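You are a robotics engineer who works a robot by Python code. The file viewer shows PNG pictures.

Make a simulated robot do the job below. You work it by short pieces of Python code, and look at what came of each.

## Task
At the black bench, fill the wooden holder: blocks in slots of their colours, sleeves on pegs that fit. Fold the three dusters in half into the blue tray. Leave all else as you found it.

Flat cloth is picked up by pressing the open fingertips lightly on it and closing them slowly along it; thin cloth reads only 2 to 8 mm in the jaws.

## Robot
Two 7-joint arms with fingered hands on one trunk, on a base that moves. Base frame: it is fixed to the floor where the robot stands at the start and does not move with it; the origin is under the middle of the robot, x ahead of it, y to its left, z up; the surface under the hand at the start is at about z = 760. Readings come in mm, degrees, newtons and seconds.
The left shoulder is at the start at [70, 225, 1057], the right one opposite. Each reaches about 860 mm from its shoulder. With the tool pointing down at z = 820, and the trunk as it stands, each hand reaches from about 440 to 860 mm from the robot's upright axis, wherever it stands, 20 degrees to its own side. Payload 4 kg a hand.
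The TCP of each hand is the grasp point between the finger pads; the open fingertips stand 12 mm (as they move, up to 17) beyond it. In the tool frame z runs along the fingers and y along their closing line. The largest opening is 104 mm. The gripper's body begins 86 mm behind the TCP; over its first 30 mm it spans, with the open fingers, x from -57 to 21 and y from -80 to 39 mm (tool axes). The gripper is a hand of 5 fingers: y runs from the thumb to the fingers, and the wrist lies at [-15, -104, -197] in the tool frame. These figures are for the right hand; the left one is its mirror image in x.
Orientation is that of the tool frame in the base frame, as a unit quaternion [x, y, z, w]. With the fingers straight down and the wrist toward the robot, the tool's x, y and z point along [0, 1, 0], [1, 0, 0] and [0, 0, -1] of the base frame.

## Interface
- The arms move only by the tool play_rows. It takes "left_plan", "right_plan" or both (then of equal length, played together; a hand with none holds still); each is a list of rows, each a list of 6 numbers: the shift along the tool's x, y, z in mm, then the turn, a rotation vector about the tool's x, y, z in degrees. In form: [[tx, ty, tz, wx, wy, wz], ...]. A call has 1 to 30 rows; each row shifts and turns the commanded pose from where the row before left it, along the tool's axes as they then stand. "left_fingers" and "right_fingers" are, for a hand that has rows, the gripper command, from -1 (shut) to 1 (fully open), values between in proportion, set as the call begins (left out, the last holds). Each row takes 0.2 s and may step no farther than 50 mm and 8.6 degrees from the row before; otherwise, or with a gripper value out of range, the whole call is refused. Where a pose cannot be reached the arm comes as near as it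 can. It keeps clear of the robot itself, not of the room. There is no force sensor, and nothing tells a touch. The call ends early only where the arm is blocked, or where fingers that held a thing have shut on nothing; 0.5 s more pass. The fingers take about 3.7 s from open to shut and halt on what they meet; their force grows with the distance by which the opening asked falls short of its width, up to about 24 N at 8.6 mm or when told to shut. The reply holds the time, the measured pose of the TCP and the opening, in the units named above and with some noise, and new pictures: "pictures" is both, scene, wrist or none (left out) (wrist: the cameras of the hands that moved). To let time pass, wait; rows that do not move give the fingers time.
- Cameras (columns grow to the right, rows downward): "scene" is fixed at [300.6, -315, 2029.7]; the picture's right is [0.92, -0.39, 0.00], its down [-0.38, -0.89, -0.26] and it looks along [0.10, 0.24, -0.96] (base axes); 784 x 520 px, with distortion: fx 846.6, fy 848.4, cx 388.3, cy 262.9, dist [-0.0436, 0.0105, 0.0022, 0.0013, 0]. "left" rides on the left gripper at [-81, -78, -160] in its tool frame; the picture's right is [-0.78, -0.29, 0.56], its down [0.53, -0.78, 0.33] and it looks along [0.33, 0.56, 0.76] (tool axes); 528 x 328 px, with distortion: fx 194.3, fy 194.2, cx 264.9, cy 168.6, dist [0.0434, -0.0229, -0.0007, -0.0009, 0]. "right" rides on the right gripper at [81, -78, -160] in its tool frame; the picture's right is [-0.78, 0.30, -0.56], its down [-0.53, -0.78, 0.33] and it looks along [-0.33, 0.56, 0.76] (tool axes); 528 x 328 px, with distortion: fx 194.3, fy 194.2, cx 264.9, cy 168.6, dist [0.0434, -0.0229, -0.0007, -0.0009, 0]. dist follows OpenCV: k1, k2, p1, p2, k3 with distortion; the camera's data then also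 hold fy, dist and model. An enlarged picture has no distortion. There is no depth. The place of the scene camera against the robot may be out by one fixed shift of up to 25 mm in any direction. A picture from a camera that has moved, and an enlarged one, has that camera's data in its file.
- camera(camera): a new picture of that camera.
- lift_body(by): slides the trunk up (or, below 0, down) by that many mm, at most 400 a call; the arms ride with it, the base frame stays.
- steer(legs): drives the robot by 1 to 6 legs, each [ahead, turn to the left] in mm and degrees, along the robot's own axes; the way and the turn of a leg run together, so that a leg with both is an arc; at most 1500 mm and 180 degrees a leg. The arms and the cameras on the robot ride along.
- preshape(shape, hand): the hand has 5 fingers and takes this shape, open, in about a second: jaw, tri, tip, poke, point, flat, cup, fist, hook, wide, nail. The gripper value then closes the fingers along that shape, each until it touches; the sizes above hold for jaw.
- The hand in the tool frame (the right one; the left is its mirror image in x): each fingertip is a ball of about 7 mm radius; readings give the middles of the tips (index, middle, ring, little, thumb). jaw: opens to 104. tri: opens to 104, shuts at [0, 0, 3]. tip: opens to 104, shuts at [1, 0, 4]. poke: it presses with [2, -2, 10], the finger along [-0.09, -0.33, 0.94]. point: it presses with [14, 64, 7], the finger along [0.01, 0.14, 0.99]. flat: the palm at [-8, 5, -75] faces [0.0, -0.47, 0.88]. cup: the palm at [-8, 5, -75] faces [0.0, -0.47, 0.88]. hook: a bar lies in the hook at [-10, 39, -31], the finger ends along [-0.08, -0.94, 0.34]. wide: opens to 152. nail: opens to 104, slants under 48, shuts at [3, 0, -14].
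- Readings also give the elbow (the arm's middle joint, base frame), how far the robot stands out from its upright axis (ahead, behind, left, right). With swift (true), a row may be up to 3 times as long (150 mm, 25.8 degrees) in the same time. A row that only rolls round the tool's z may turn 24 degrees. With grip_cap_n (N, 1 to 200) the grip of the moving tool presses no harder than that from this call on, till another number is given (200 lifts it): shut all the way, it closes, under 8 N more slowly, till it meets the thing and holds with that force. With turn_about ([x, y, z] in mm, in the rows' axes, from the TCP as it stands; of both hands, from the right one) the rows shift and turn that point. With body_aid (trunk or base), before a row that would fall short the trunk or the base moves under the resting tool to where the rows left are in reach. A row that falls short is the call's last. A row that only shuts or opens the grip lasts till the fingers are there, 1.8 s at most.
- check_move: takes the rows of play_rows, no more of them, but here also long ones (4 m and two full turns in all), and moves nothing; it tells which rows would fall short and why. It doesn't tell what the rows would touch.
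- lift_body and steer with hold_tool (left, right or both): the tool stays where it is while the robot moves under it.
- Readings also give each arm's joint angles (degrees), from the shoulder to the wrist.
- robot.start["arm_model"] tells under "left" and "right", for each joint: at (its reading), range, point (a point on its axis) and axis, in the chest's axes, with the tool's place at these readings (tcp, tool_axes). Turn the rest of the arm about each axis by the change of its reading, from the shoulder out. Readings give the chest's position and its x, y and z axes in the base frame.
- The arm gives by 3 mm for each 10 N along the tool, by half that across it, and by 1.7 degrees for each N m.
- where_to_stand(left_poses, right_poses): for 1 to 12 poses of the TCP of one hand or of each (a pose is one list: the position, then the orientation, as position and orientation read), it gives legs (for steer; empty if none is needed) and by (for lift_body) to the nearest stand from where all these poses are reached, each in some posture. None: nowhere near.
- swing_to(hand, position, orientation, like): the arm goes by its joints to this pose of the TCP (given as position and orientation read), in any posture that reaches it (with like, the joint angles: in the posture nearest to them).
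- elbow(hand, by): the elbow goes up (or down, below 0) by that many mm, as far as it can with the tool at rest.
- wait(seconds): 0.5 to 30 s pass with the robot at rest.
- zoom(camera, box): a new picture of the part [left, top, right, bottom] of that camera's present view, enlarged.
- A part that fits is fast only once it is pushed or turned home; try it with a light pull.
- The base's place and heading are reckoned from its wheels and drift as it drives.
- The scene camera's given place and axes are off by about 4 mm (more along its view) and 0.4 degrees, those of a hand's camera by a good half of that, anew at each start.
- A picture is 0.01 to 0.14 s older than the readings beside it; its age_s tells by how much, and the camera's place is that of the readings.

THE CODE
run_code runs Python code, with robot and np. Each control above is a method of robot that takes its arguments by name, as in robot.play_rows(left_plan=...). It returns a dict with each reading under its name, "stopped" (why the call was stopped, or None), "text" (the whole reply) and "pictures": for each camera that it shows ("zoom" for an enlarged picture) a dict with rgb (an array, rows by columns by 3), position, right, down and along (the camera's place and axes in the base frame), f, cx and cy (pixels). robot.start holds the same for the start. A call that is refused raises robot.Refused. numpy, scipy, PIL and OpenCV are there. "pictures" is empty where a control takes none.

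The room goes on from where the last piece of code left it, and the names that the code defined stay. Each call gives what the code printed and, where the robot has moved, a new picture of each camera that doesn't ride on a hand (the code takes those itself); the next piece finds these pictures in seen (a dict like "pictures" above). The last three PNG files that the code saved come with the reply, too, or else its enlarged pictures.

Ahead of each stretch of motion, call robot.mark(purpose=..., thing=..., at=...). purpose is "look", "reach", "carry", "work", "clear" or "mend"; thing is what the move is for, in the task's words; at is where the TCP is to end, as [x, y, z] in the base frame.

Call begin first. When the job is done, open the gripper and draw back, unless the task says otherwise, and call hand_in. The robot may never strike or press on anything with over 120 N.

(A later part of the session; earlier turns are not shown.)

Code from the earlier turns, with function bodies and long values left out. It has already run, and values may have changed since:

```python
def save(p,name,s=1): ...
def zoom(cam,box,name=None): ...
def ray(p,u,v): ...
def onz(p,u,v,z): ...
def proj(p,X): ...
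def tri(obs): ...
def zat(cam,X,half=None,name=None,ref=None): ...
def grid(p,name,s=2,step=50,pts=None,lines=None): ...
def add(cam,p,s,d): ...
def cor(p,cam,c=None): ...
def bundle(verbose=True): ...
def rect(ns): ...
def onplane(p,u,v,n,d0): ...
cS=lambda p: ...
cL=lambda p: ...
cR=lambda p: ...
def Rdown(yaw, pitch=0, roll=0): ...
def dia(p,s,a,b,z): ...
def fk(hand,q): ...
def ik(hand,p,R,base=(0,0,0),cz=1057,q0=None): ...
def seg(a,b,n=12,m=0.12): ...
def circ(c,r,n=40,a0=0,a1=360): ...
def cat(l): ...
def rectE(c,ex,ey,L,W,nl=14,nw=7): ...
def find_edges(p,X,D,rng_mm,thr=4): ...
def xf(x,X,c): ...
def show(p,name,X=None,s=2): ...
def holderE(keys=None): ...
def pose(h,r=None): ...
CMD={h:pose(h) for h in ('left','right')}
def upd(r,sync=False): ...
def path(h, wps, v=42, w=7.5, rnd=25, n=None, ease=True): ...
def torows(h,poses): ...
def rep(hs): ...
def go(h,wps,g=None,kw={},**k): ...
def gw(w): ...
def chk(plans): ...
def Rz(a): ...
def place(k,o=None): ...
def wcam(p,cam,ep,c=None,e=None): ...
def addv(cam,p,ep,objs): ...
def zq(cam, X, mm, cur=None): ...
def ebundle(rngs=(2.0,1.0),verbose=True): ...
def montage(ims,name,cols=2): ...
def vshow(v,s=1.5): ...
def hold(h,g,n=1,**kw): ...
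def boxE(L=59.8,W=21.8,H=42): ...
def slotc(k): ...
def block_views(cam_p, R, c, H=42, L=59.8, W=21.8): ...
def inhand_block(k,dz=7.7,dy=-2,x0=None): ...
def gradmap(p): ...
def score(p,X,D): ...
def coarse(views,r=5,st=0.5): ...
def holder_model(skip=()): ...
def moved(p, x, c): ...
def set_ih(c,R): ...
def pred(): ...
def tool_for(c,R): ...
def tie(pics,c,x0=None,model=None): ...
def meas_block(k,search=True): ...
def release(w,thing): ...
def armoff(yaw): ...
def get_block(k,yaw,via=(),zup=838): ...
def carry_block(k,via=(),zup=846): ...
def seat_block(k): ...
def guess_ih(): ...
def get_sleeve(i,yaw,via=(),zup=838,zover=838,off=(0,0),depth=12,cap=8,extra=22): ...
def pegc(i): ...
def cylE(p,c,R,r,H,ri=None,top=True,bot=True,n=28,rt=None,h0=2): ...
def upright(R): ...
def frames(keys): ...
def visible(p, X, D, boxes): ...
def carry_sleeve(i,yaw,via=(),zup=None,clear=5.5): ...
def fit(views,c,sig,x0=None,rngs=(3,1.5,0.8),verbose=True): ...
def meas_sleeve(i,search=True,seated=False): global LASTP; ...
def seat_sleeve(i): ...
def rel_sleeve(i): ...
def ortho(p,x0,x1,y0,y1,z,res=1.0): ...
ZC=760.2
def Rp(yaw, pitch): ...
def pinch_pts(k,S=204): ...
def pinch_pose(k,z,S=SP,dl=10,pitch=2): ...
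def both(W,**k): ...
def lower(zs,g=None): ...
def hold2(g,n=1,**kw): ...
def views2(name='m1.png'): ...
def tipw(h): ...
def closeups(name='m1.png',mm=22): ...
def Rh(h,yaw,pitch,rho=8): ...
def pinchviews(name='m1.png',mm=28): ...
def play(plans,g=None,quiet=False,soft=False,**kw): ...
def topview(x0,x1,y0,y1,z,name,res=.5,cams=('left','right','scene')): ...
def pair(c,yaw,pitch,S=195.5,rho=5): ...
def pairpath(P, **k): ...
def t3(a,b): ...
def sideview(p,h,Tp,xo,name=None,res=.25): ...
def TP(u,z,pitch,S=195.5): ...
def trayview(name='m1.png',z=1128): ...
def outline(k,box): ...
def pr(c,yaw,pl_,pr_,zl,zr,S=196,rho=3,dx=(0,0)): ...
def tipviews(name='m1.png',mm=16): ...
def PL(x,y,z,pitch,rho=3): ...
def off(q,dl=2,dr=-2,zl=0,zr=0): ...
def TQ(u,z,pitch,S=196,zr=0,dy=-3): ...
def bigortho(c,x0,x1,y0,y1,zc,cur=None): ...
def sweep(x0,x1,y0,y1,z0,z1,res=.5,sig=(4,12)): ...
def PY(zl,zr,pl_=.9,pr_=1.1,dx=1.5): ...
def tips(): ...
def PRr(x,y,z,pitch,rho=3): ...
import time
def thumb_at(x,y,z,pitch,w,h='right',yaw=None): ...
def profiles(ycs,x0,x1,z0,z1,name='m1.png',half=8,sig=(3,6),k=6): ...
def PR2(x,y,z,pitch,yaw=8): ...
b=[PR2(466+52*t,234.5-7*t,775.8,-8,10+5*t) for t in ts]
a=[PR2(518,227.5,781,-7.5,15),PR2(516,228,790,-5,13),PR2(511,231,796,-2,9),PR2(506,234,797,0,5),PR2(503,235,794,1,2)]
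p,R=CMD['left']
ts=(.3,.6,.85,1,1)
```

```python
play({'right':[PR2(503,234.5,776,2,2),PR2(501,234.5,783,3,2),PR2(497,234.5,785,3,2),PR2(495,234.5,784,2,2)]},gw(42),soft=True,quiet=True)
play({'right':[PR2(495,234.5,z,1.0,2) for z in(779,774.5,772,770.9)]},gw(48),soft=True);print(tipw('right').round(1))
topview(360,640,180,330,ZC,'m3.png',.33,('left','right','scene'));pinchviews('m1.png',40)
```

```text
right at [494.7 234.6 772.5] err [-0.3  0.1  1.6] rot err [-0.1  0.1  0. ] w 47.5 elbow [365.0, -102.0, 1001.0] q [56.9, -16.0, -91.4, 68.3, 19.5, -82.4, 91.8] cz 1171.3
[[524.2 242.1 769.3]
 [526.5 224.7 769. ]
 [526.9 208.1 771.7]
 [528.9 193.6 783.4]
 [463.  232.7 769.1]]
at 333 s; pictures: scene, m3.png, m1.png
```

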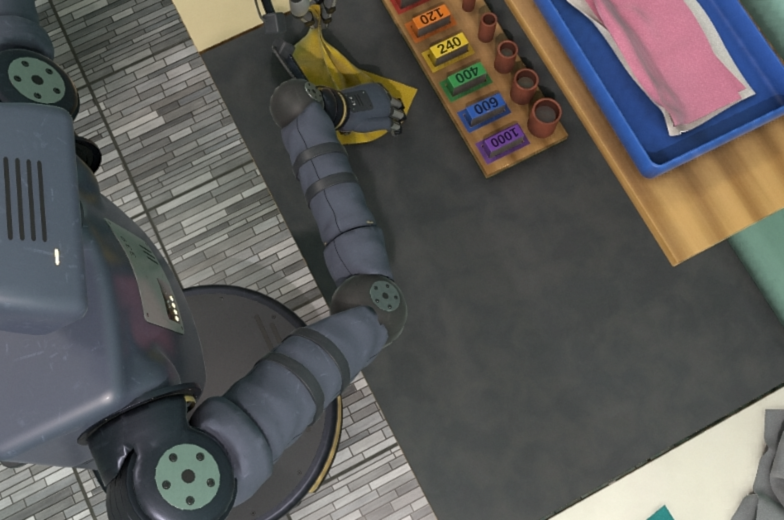

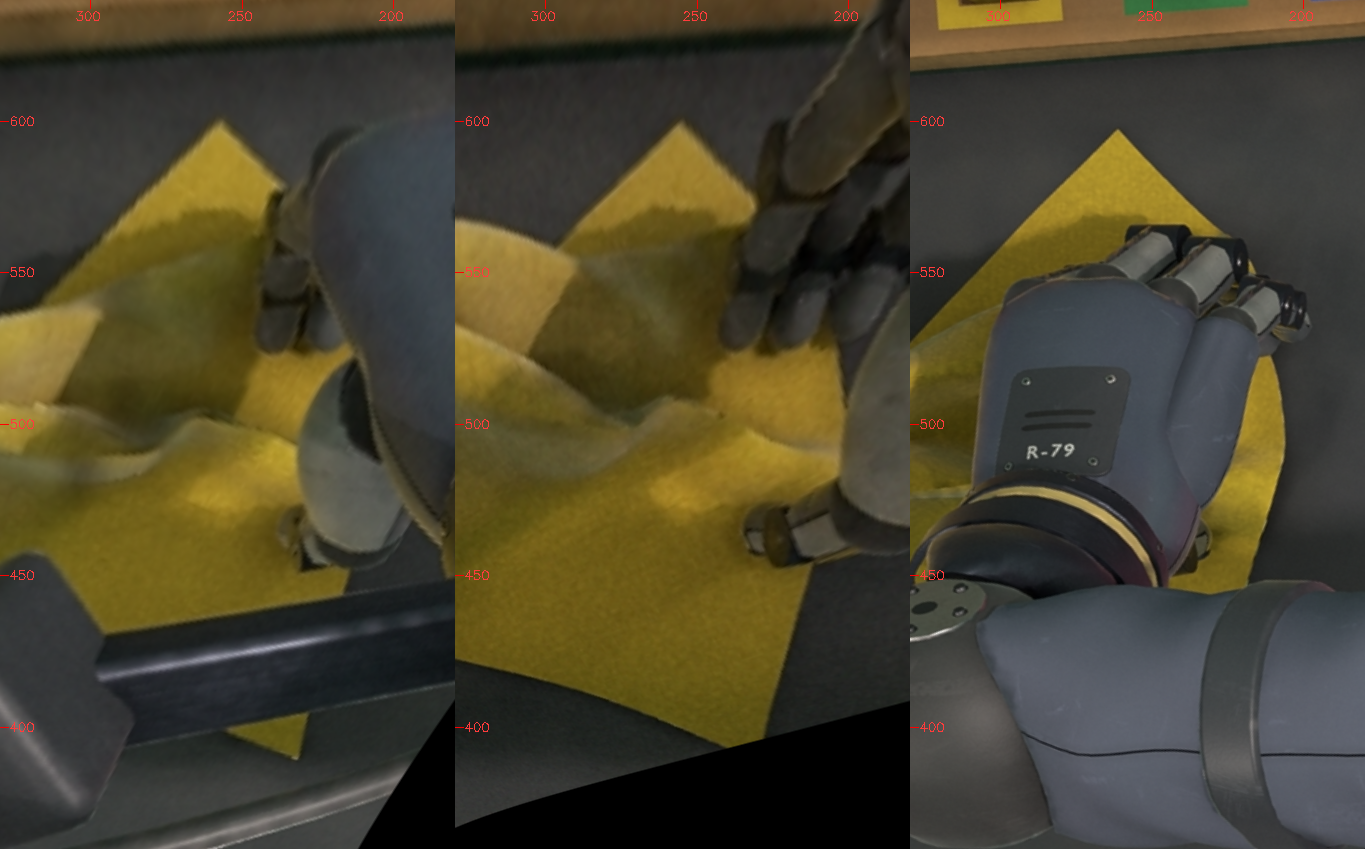

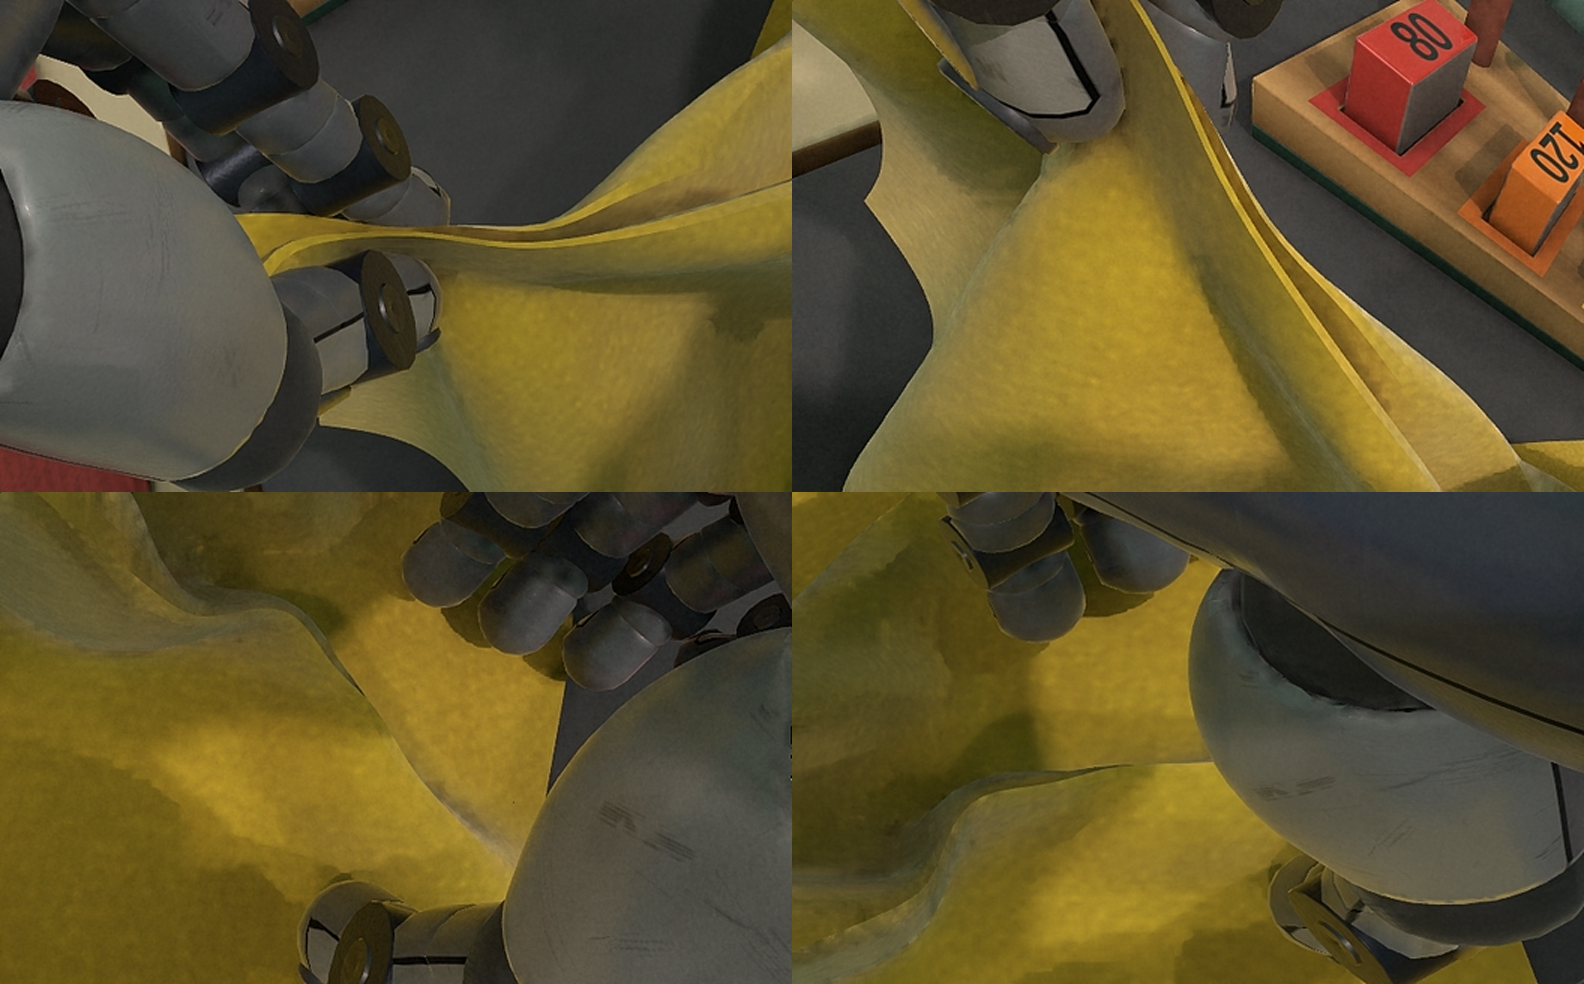

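```python
robot.mark(purpose='work',thing='yellow duster',at=[495,234,772])
play({'right':[PR2(495,234.5,771.0,1.0,2)]*2},-1,soft=True);print(tipw('right').round(1))
time.sleep(2.5);tips()
topview(360,640,180,330,ZC,'m3.png',.33,('left','right','scene'));pinchviews('m1.png',35);tips()
```

```text
right at [494.3 233.7 771.2] err [-0.7 -0.8  0.2] rot err [-0.3  0.3 -0.1] w 9.3 elbow [365.0, -103.0, 1000.0] q [56.8, -15.9, -91.4, 68.4, 19.5, -82.5, 91.9] cz 1171.2
[[494.3 240.2 769.2]
 [511.2 223.4 768.8]
 [498.7 206.5 768.6]
 [502.2 190.3 781. ]
 [482.5 232.6 770.9]]
left fingertips at the last pose, as now bent (base frame): [[486.0, 366.0, 870.0], [488.0, 383.0, 871.0], [479.0, 400.0, 872.0], [479.0, 415.0, 883.0], [472.0, 373.0, 870.0]]
right fingertips at the last pose, as now bent (base frame): [[495.0, 241.0, 767.0], [508.0, 224.0, 768.0], [495.0, 206.0, 768.0], [498.0, 192.0, 780.0], [484.0, 234.0, 769.0]]
left fingertips at the last pose, as now bent (base frame): [[486.0, 366.0, 870.0], [488.0, 383.0, 871.0], [479.0, 400.0, 872.0], [479.0, 415.0, 883.0], [472.0, 373.0, 870.0]]
right fingertips at the last pose, as now bent (base frame): [[495.0, 241.0, 767.0], [508.0, 224.0, 768.0], [495.0, 206.0, 768.0], [498.0, 192.0, 780.0], [484.0, 234.0, 769.0]]
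at 337 s; pictures: scene, m3.png, m1.png
```

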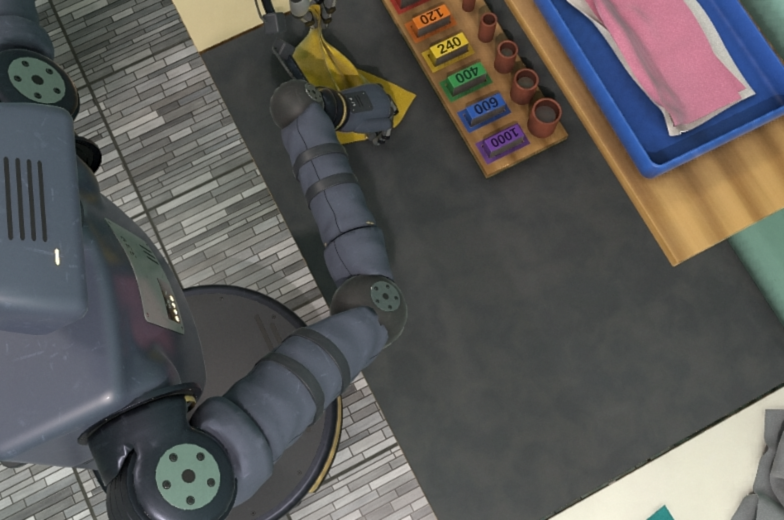

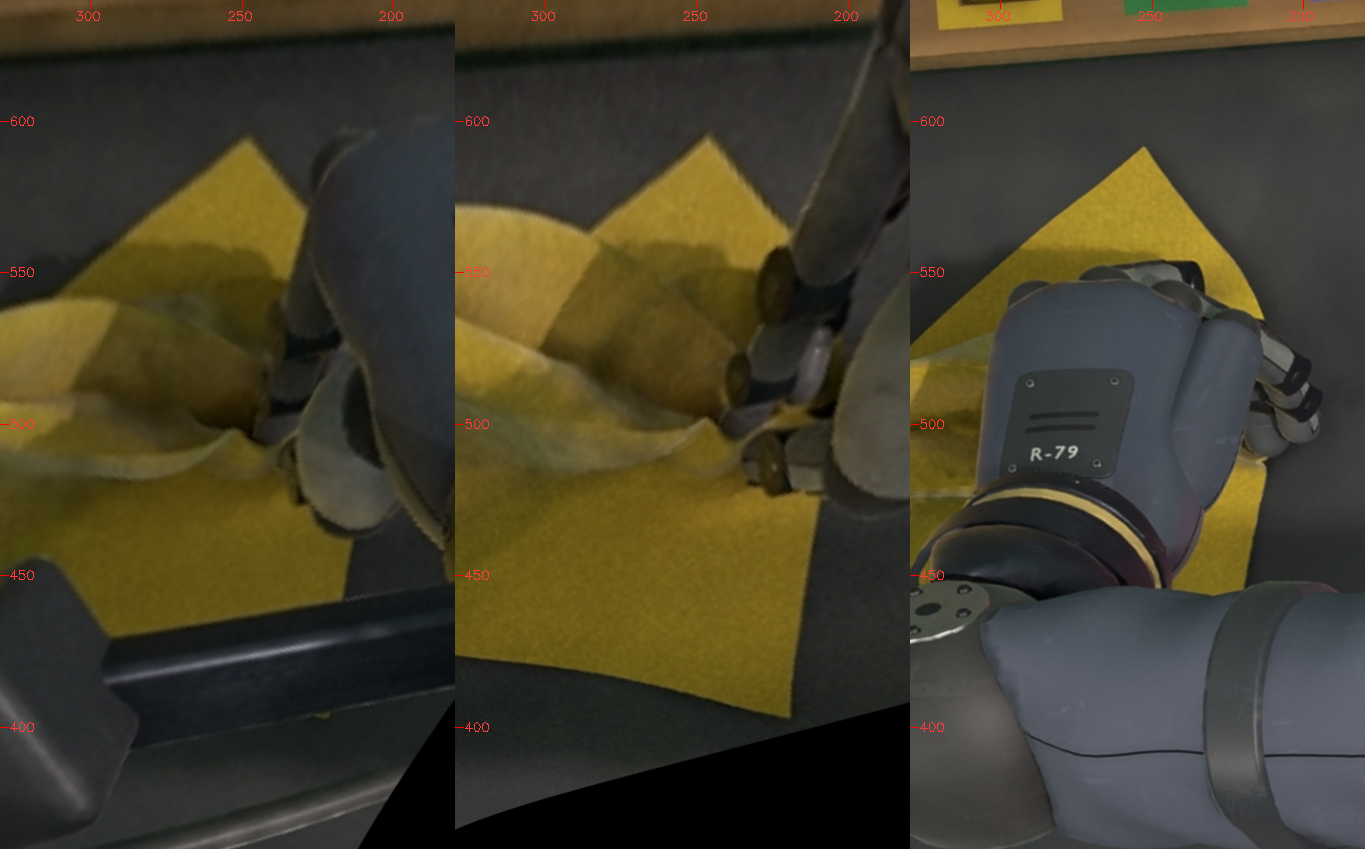

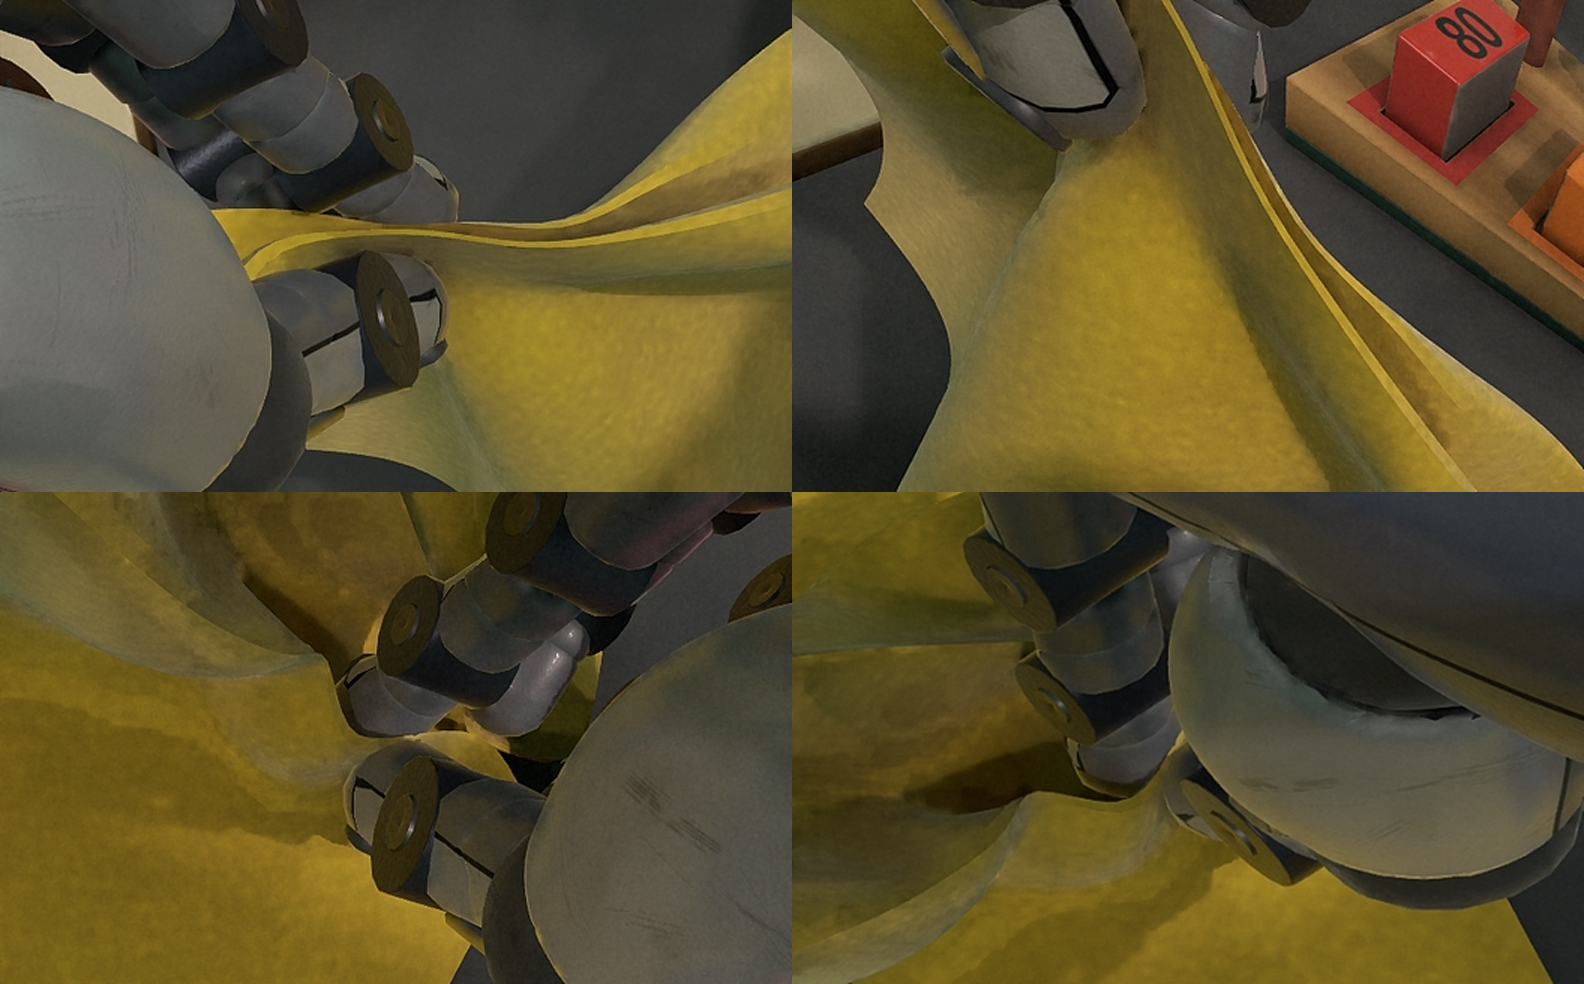

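```python
robot.mark(purpose='mend',thing='yellow duster',at=[484,234,774])
play({'right':[PR2(495,234.5,774.5,0,2),PR2(495.5,234.5,778,-1,2)]},soft=True,quiet=True)
play({'right':[PR2(496+8*t,234.5,778.5+1.5*t,-1-3*t,2) for t in(.1,.3,.5,.7,.9,1)]},gw(31),soft=True,quiet=True)
play({'right':[PR2(504,234.5,z,-5,2) for z in(777.5,775,773.6)]},soft=True);print(tipw('right').round(1))
topview(360,640,180,330,ZC,'m3.png',.33,('left','right','scene'));pinchviews('m1.png',35)
```

```text
right at [504.  234.5 774.5] err [0.  0.  0.9] rot err [ 0.  -0.   0.1] w 32.1 elbow [367.0, -100.0, 1005.0] q [57.5, -16.4, -87.2, 64.4, 25.0, -80.8, 86.2] cz 1171.2
[[525.6 242.2 769.4]
 [526.6 225.7 768. ]
 [527.6 208.4 771. ]
 [530.8 191.6 781.8]
 [479.7 234.  773.2]]
at 340 s; pictures: scene, m3.png, m1.png
```

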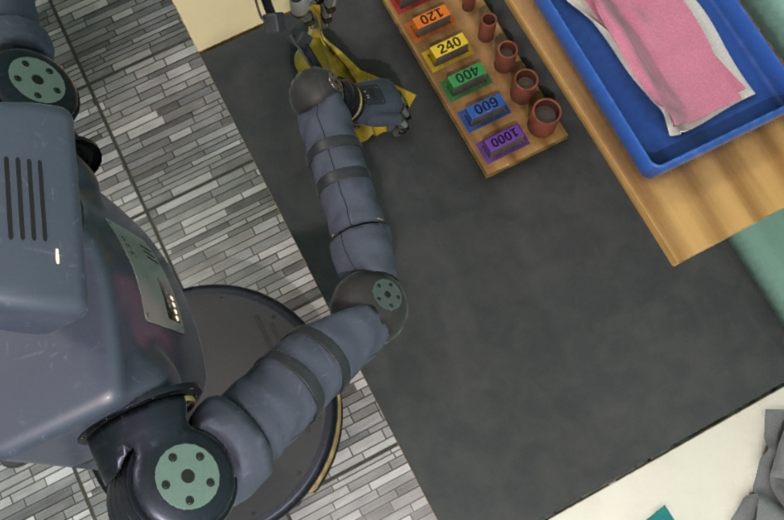

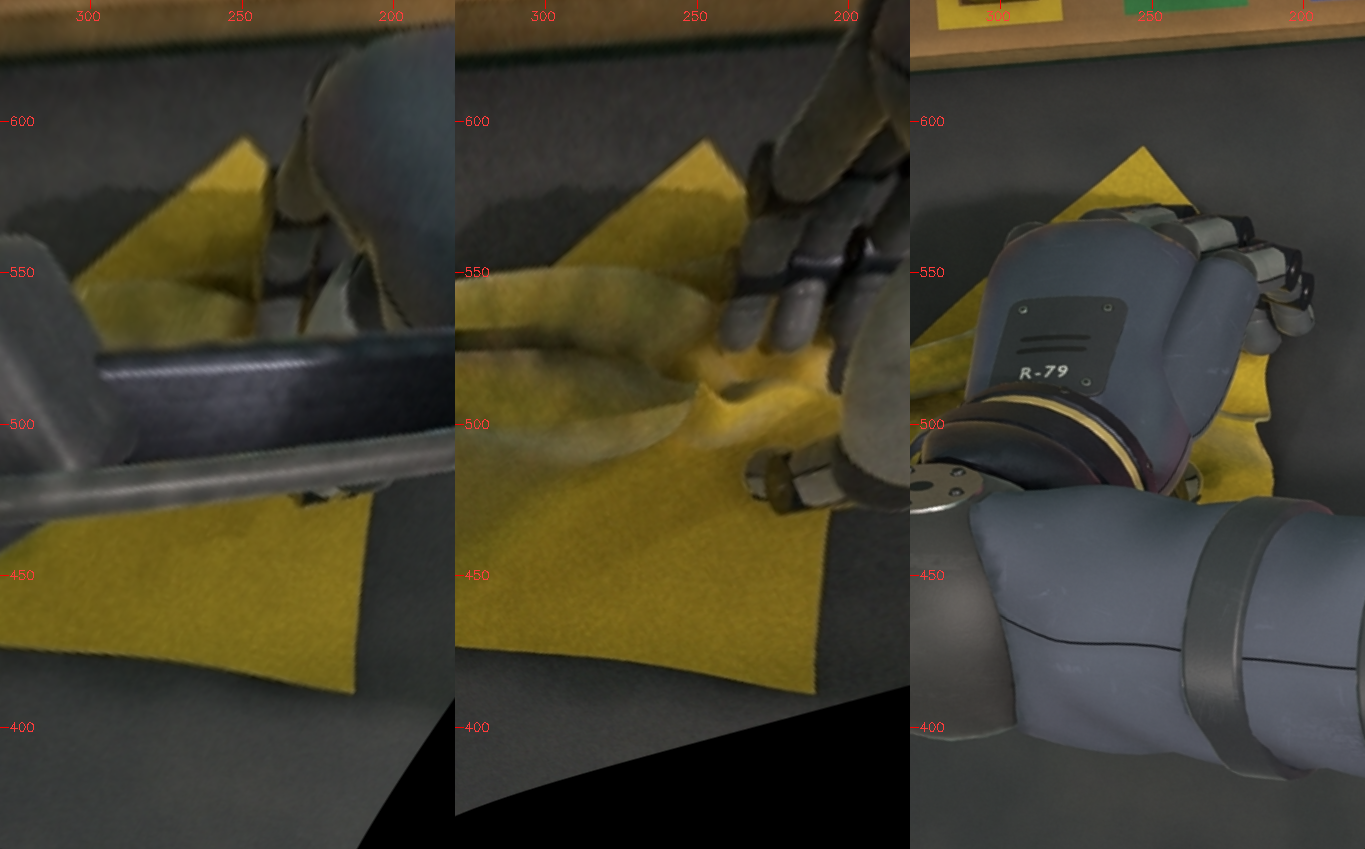

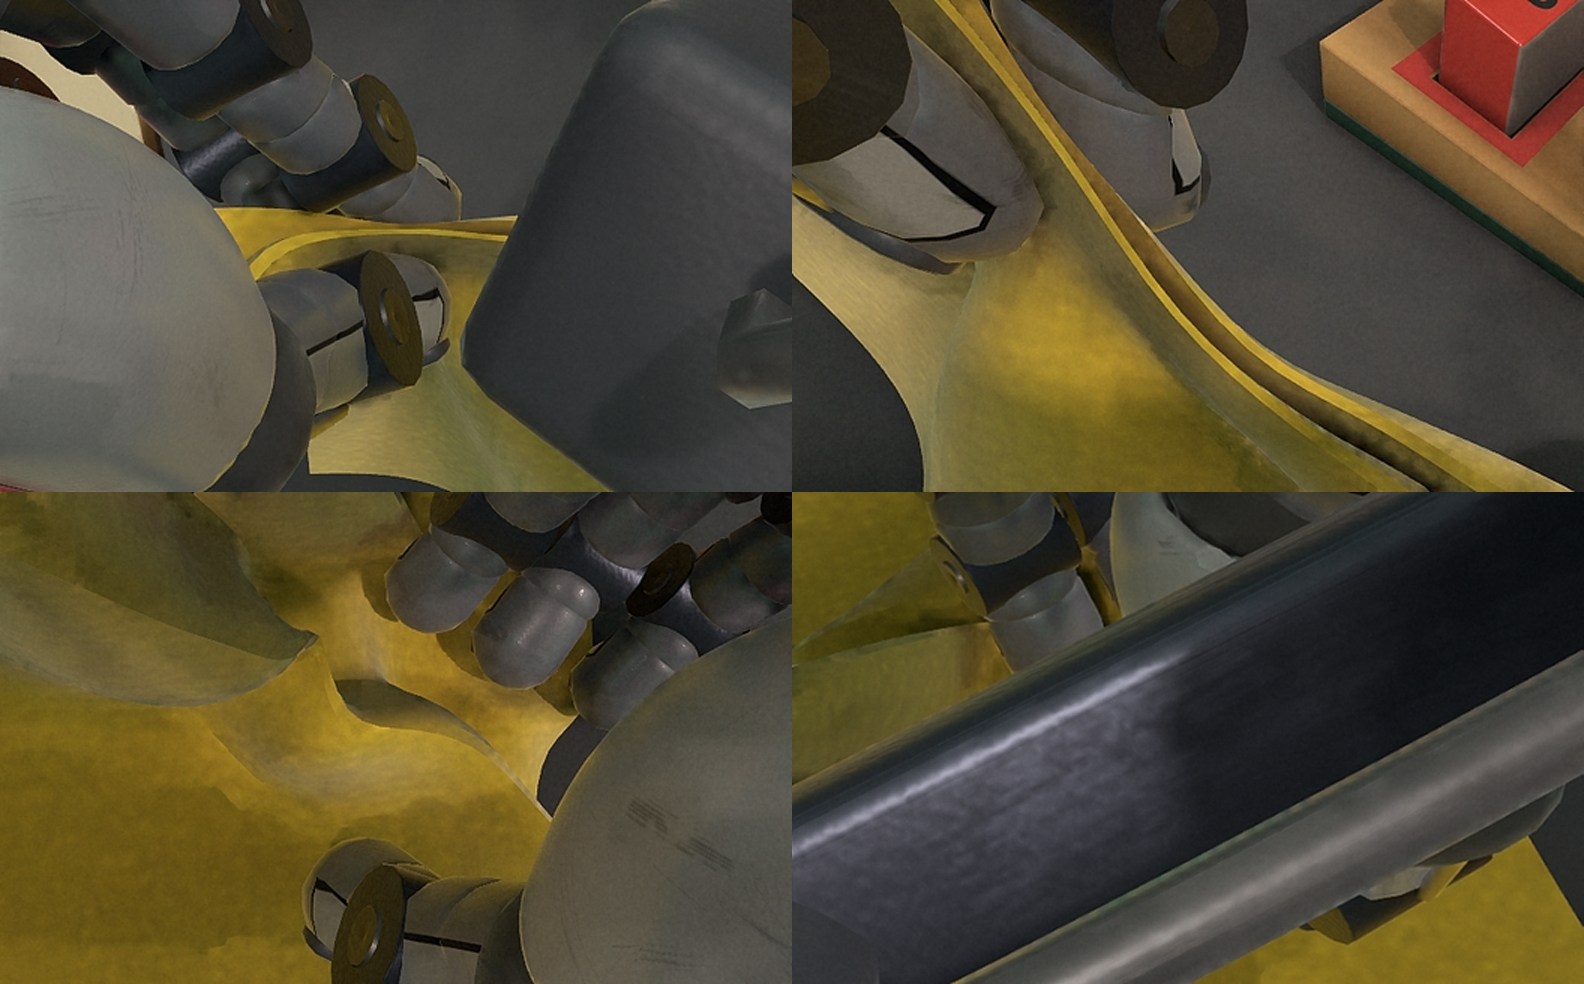

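```python
ts=(.08,.22,.4,.58,.76,.92,1);p,R=CMD['left']
play({'right':[PR2(504-18*t,234.5,773.3,-5,2) for t in ts],'left':[(p+np.array([-8,5,6])*t,R) for t in ts]},soft=True);print(tipw('right').round(1))
topview(360,640,180,330,ZC,'m3.png',.33,('left','right','scene'))
ims=[]
for c,X,mm in(('right',[495,228,772],28),('scene',[520,222,765],50),('right',[545,240,765],35),('left',[510,240,765],45)): ims.append(show(zq(c,np.array(X,float),mm),None,None,1.5 if c!='scene' else 1))
montage([np.clip((i/255.)**.7*255,0,255).astype(np.uint8) for i in ims],'m1.png')
```

```text
right at [486.6 234.4 774. ] err [ 0.6 -0.1  0.7] rot err [ 0.  -0.2 -0. ] w 31.4 elbow [365.0, -102.0, 1000.0] q [56.5, -16.0, -87.9, 67.7, 23.8, -83.2, 88.2] cz 1171.1
left at [473.9 376.5 878.9] err [-0.2 -0.7 -1.1] rot err [0. 0. 0.] w 0.0 elbow [108.0, 553.0, 1147.0] q [44.3, 85.7, -62.6, 123.9, 46.8, -48.4, 56.6] cz 1171.1
[[509.  240.9 768.8]
 [506.  223.9 768.8]
 [510.2 208.2 770.6]
 [513.3 191.4 781.4]
 [462.3 233.9 772.6]]
at 342 s; pictures: scene, m3.png, m1.png
```

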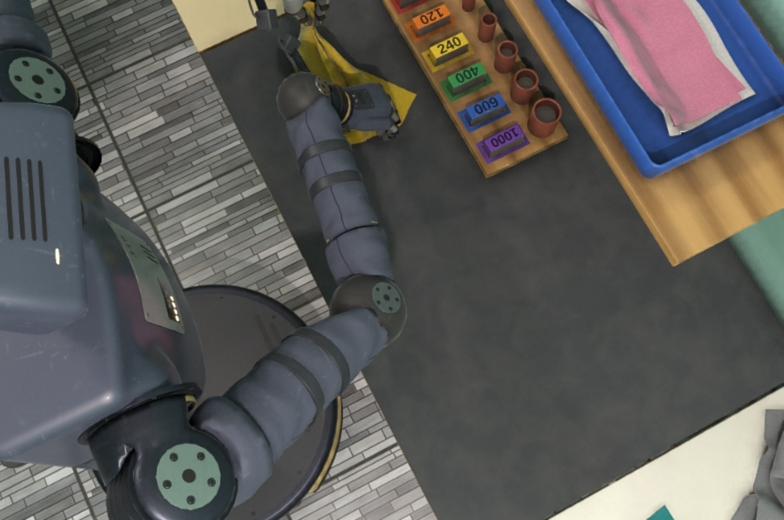

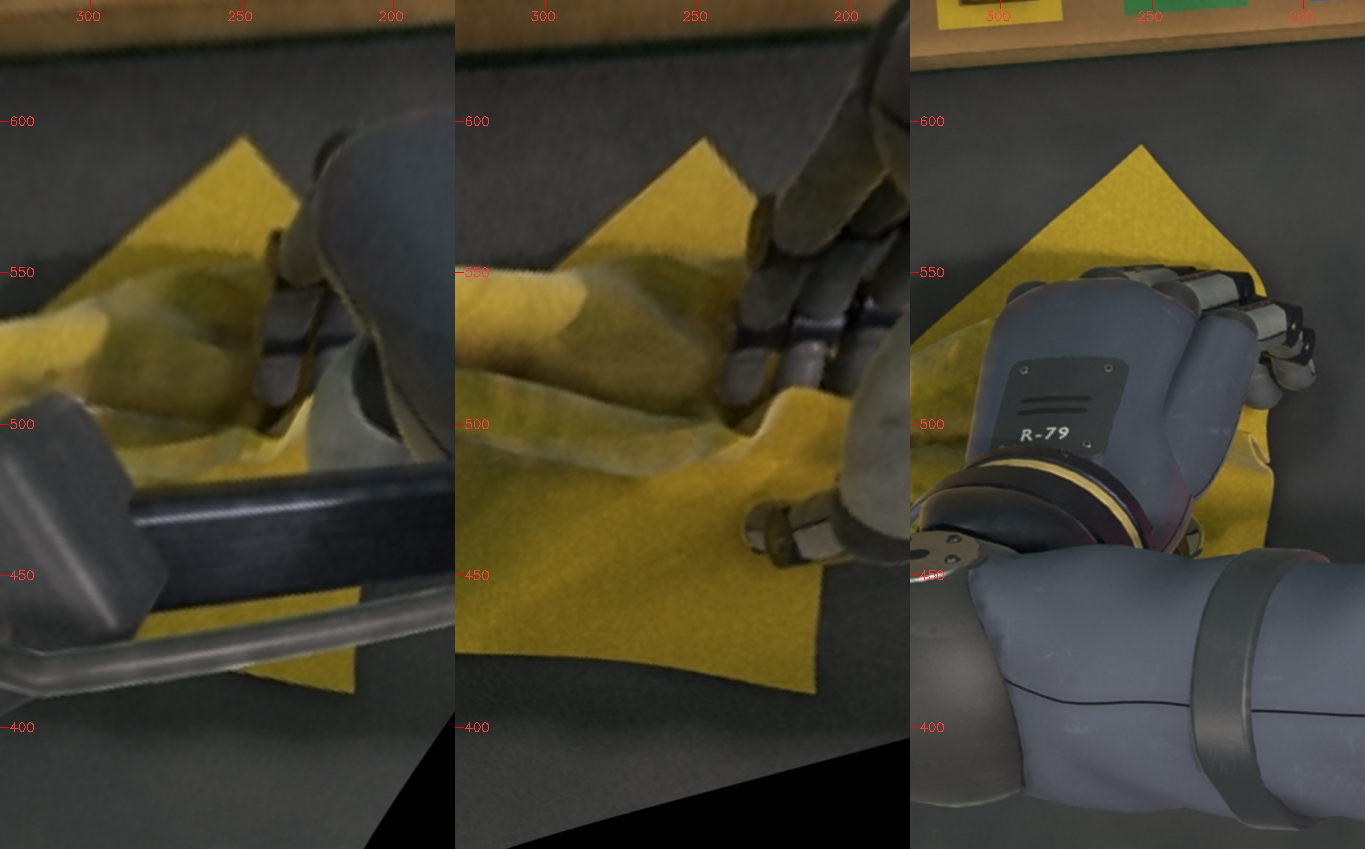

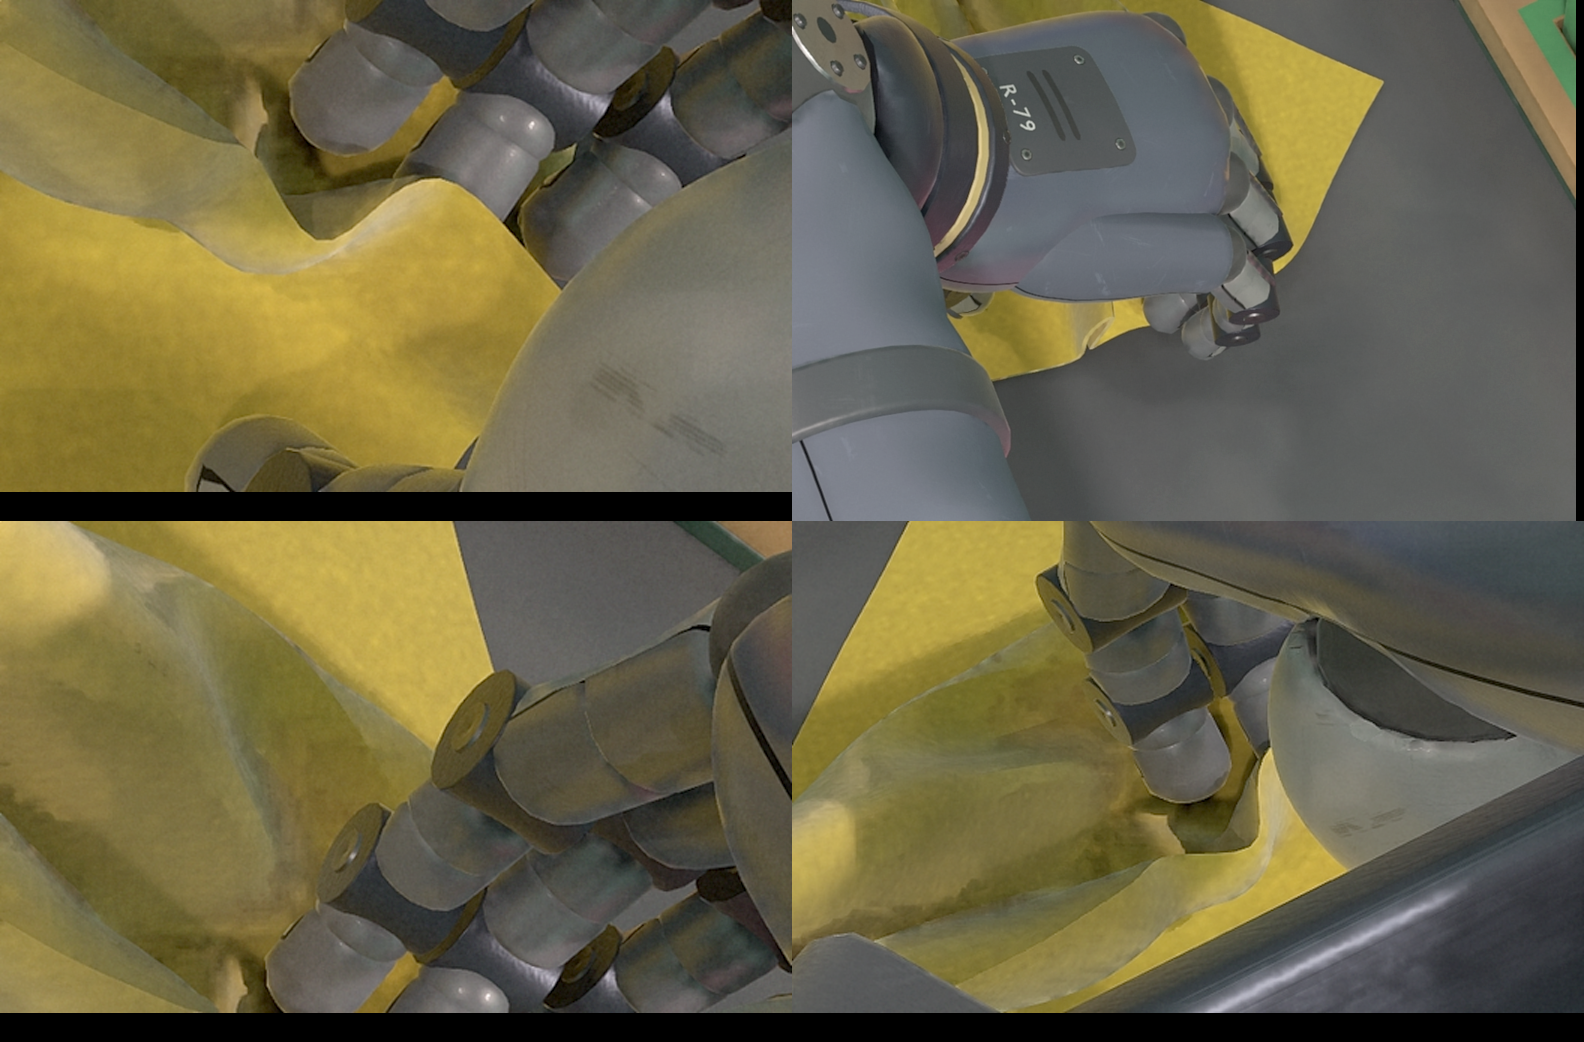

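```python
play({'right':[PR2(486,234.5,777.5,-5,2),PR2(486.5,234.5,781,-5,2)]},soft=True,quiet=True)
play({'right':[PR2(486.5+12*t,235,781.5,-5+1.5*t,2) for t in(.15,.4,.65,.9,1)]},gw(55),soft=True,quiet=True)
play({'right':[PR2(498.5,235,z,-3.5,2) for z in(778,775,773.3)]},soft=True);print(tipw('right').round(1))
ts=(.05,.15,.28,.42,.56,.7,.84,.95,1)
play({'right':[PR2(498.5-26*t,235,773.1,-3.5,2) for t in ts]},soft=True);print(tipw('right').round(1))
topview(360,640,180,330,ZC,'m3.png',.33,('left','right','scene'))
ims=[]
for c,X,mm in(('right',[490,228,772],34),('scene',[500,222,765],50),('right',[535,240,765],35),('left',[500,240,765],45)): ims.append(show(zq(c,np.array(X,float),mm),None,None,1.5 if c!='scene' else 1))
montage([np.clip((i/255.)**.7*255,0,255).astype(np.uint8) for i in ims],'m1.png')
```

```text
right at [498.9 235.1 774.7] err [0.4 0.1 1.4] rot err [-0.2 -0.1 -0. ] w 54.0 elbow [368.0, -99.0, 1005.0] q [57.7, -16.5, -88.8, 65.8, 24.0, -81.7, 88.1] cz 1170.2
[[532.7 242.  768.1]
 [532.9 226.1 768.4]
 [534.2 209.1 771.4]
 [538.5 193.4 782.6]
 [462.5 233.4 773.6]]
right at [473.7 234.7 774.1] err [ 1.2 -0.3  1. ] rot err [-0.3 -0.3 -0. ] w 54.0 elbow [364.0, -102.0, 997.0] q [56.2, -16.0, -89.8, 70.6, 22.3, -85.2, 90.8] cz 1170.1
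[[507.5 241.6 767.6]
 [505.3 225.3 768.8]
 [509.  208.7 771. ]
 [513.2 193.  782.2]
 [437.3 233.  772.9]]
at 348 s; pictures: scene, m3.png, m1.png
```

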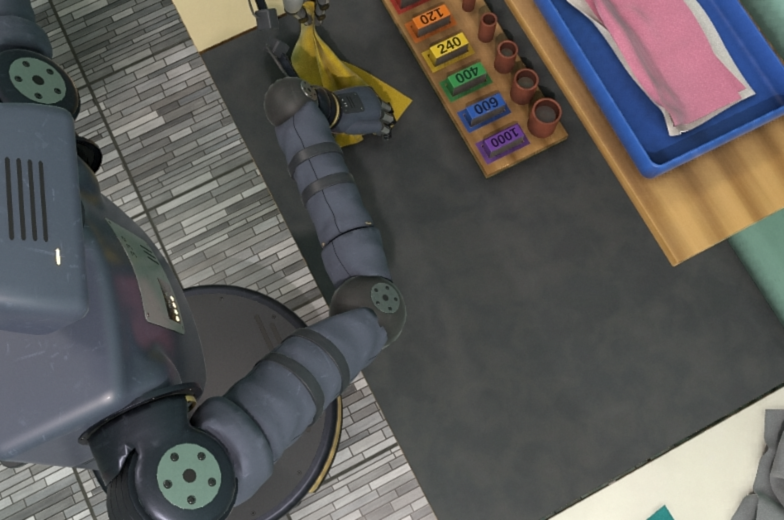

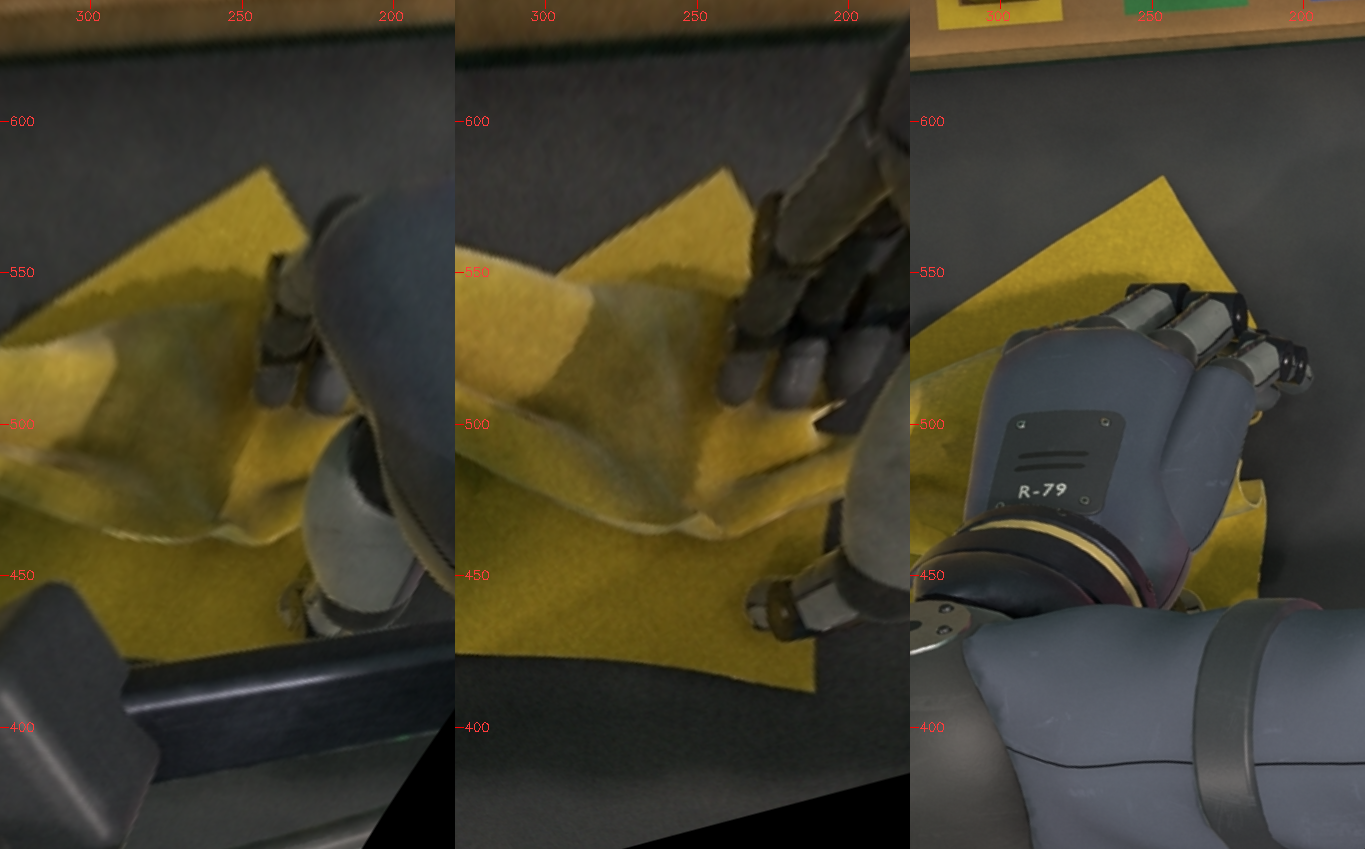

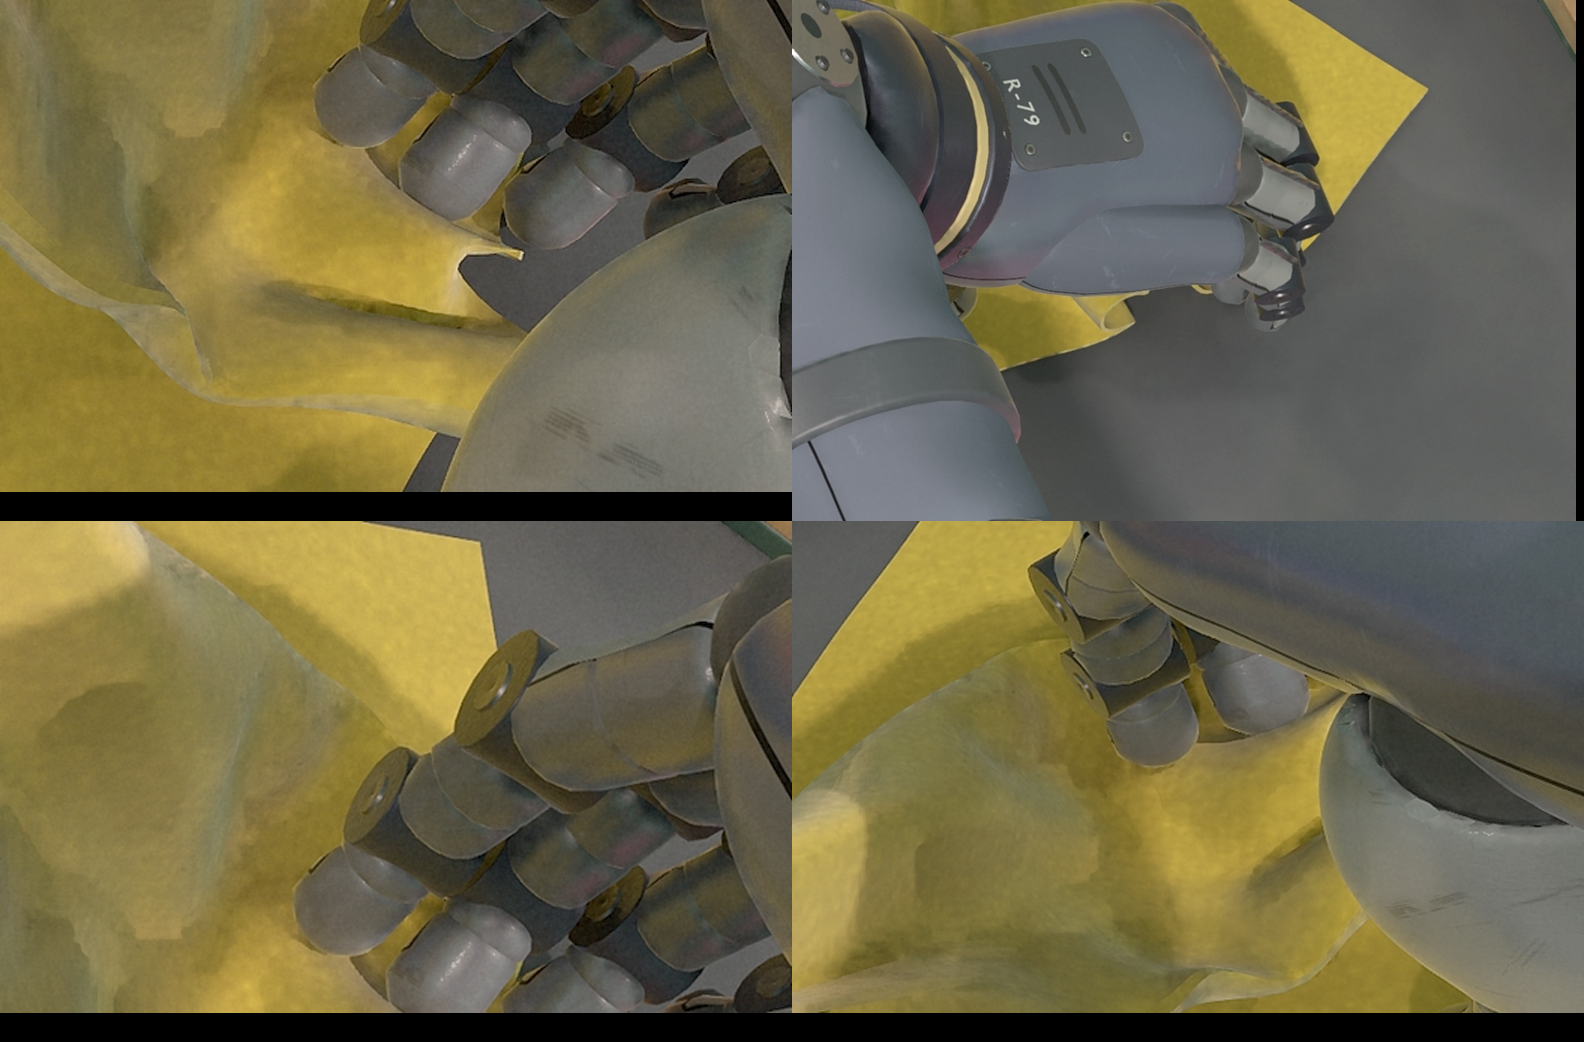

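```python
robot.mark(purpose='work',thing='yellow duster',at=[495,235,773])
ts=(.03,.12,.24,.36,.48,.6,.72,.84,.94,1,1)
play({'right':[PR2(472.5+23*t,235,772.9,-2.2+2.2*t,2) for t in ts]},-1,soft=True);print(tipw('right').round(1))
time.sleep(2.5);tips()
topview(360,640,180,330,ZC,'m3.png',.33,('left','right','scene'))
ims=[]
for c,X,mm in(('right',[490,228,776],28),('scene',[500,222,765],50),('right',[500,250,775],55),('left',[495,240,770],40)): ims.append(show(zq(c,np.array(X,float),mm),None,None,1.5 if c!='scene' else 1))
montage([np.clip((i/255.)**.7*255,0,255).astype(np.uint8) for i in ims],'m1.png')
```

```text
right at [495.2 234.7 772.6] err [-0.3 -0.3 -0.3] rot err [-0.2  0.2  0. ] w 9.7 elbow [365.0, -102.0, 998.0] q [56.6, -15.9, -90.2, 68.2, 19.9, -82.6, 90.6] cz 1170.0
[[497.6 241.9 768.9]
 [522.2 224.4 769.2]
 [504.2 207.9 771.3]
 [507.6 191.9 782.7]
 [484.4 233.4 770.2]]
left fingertips at the last pose, as now bent (base frame): [[478.0, 371.0, 876.0], [480.0, 388.0, 877.0], [471.0, 405.0, 878.0], [471.0, 421.0, 889.0], [465.0, 378.0, 876.0]]
right fingertips at the last pose, as now bent (base frame): [[499.0, 244.0, 767.0], [519.0, 225.0, 769.0], [504.0, 208.0, 771.0], [507.0, 191.0, 782.0], [494.0, 230.0, 772.0]]
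at 352 s; pictures: scene, m3.png, m1.png
```

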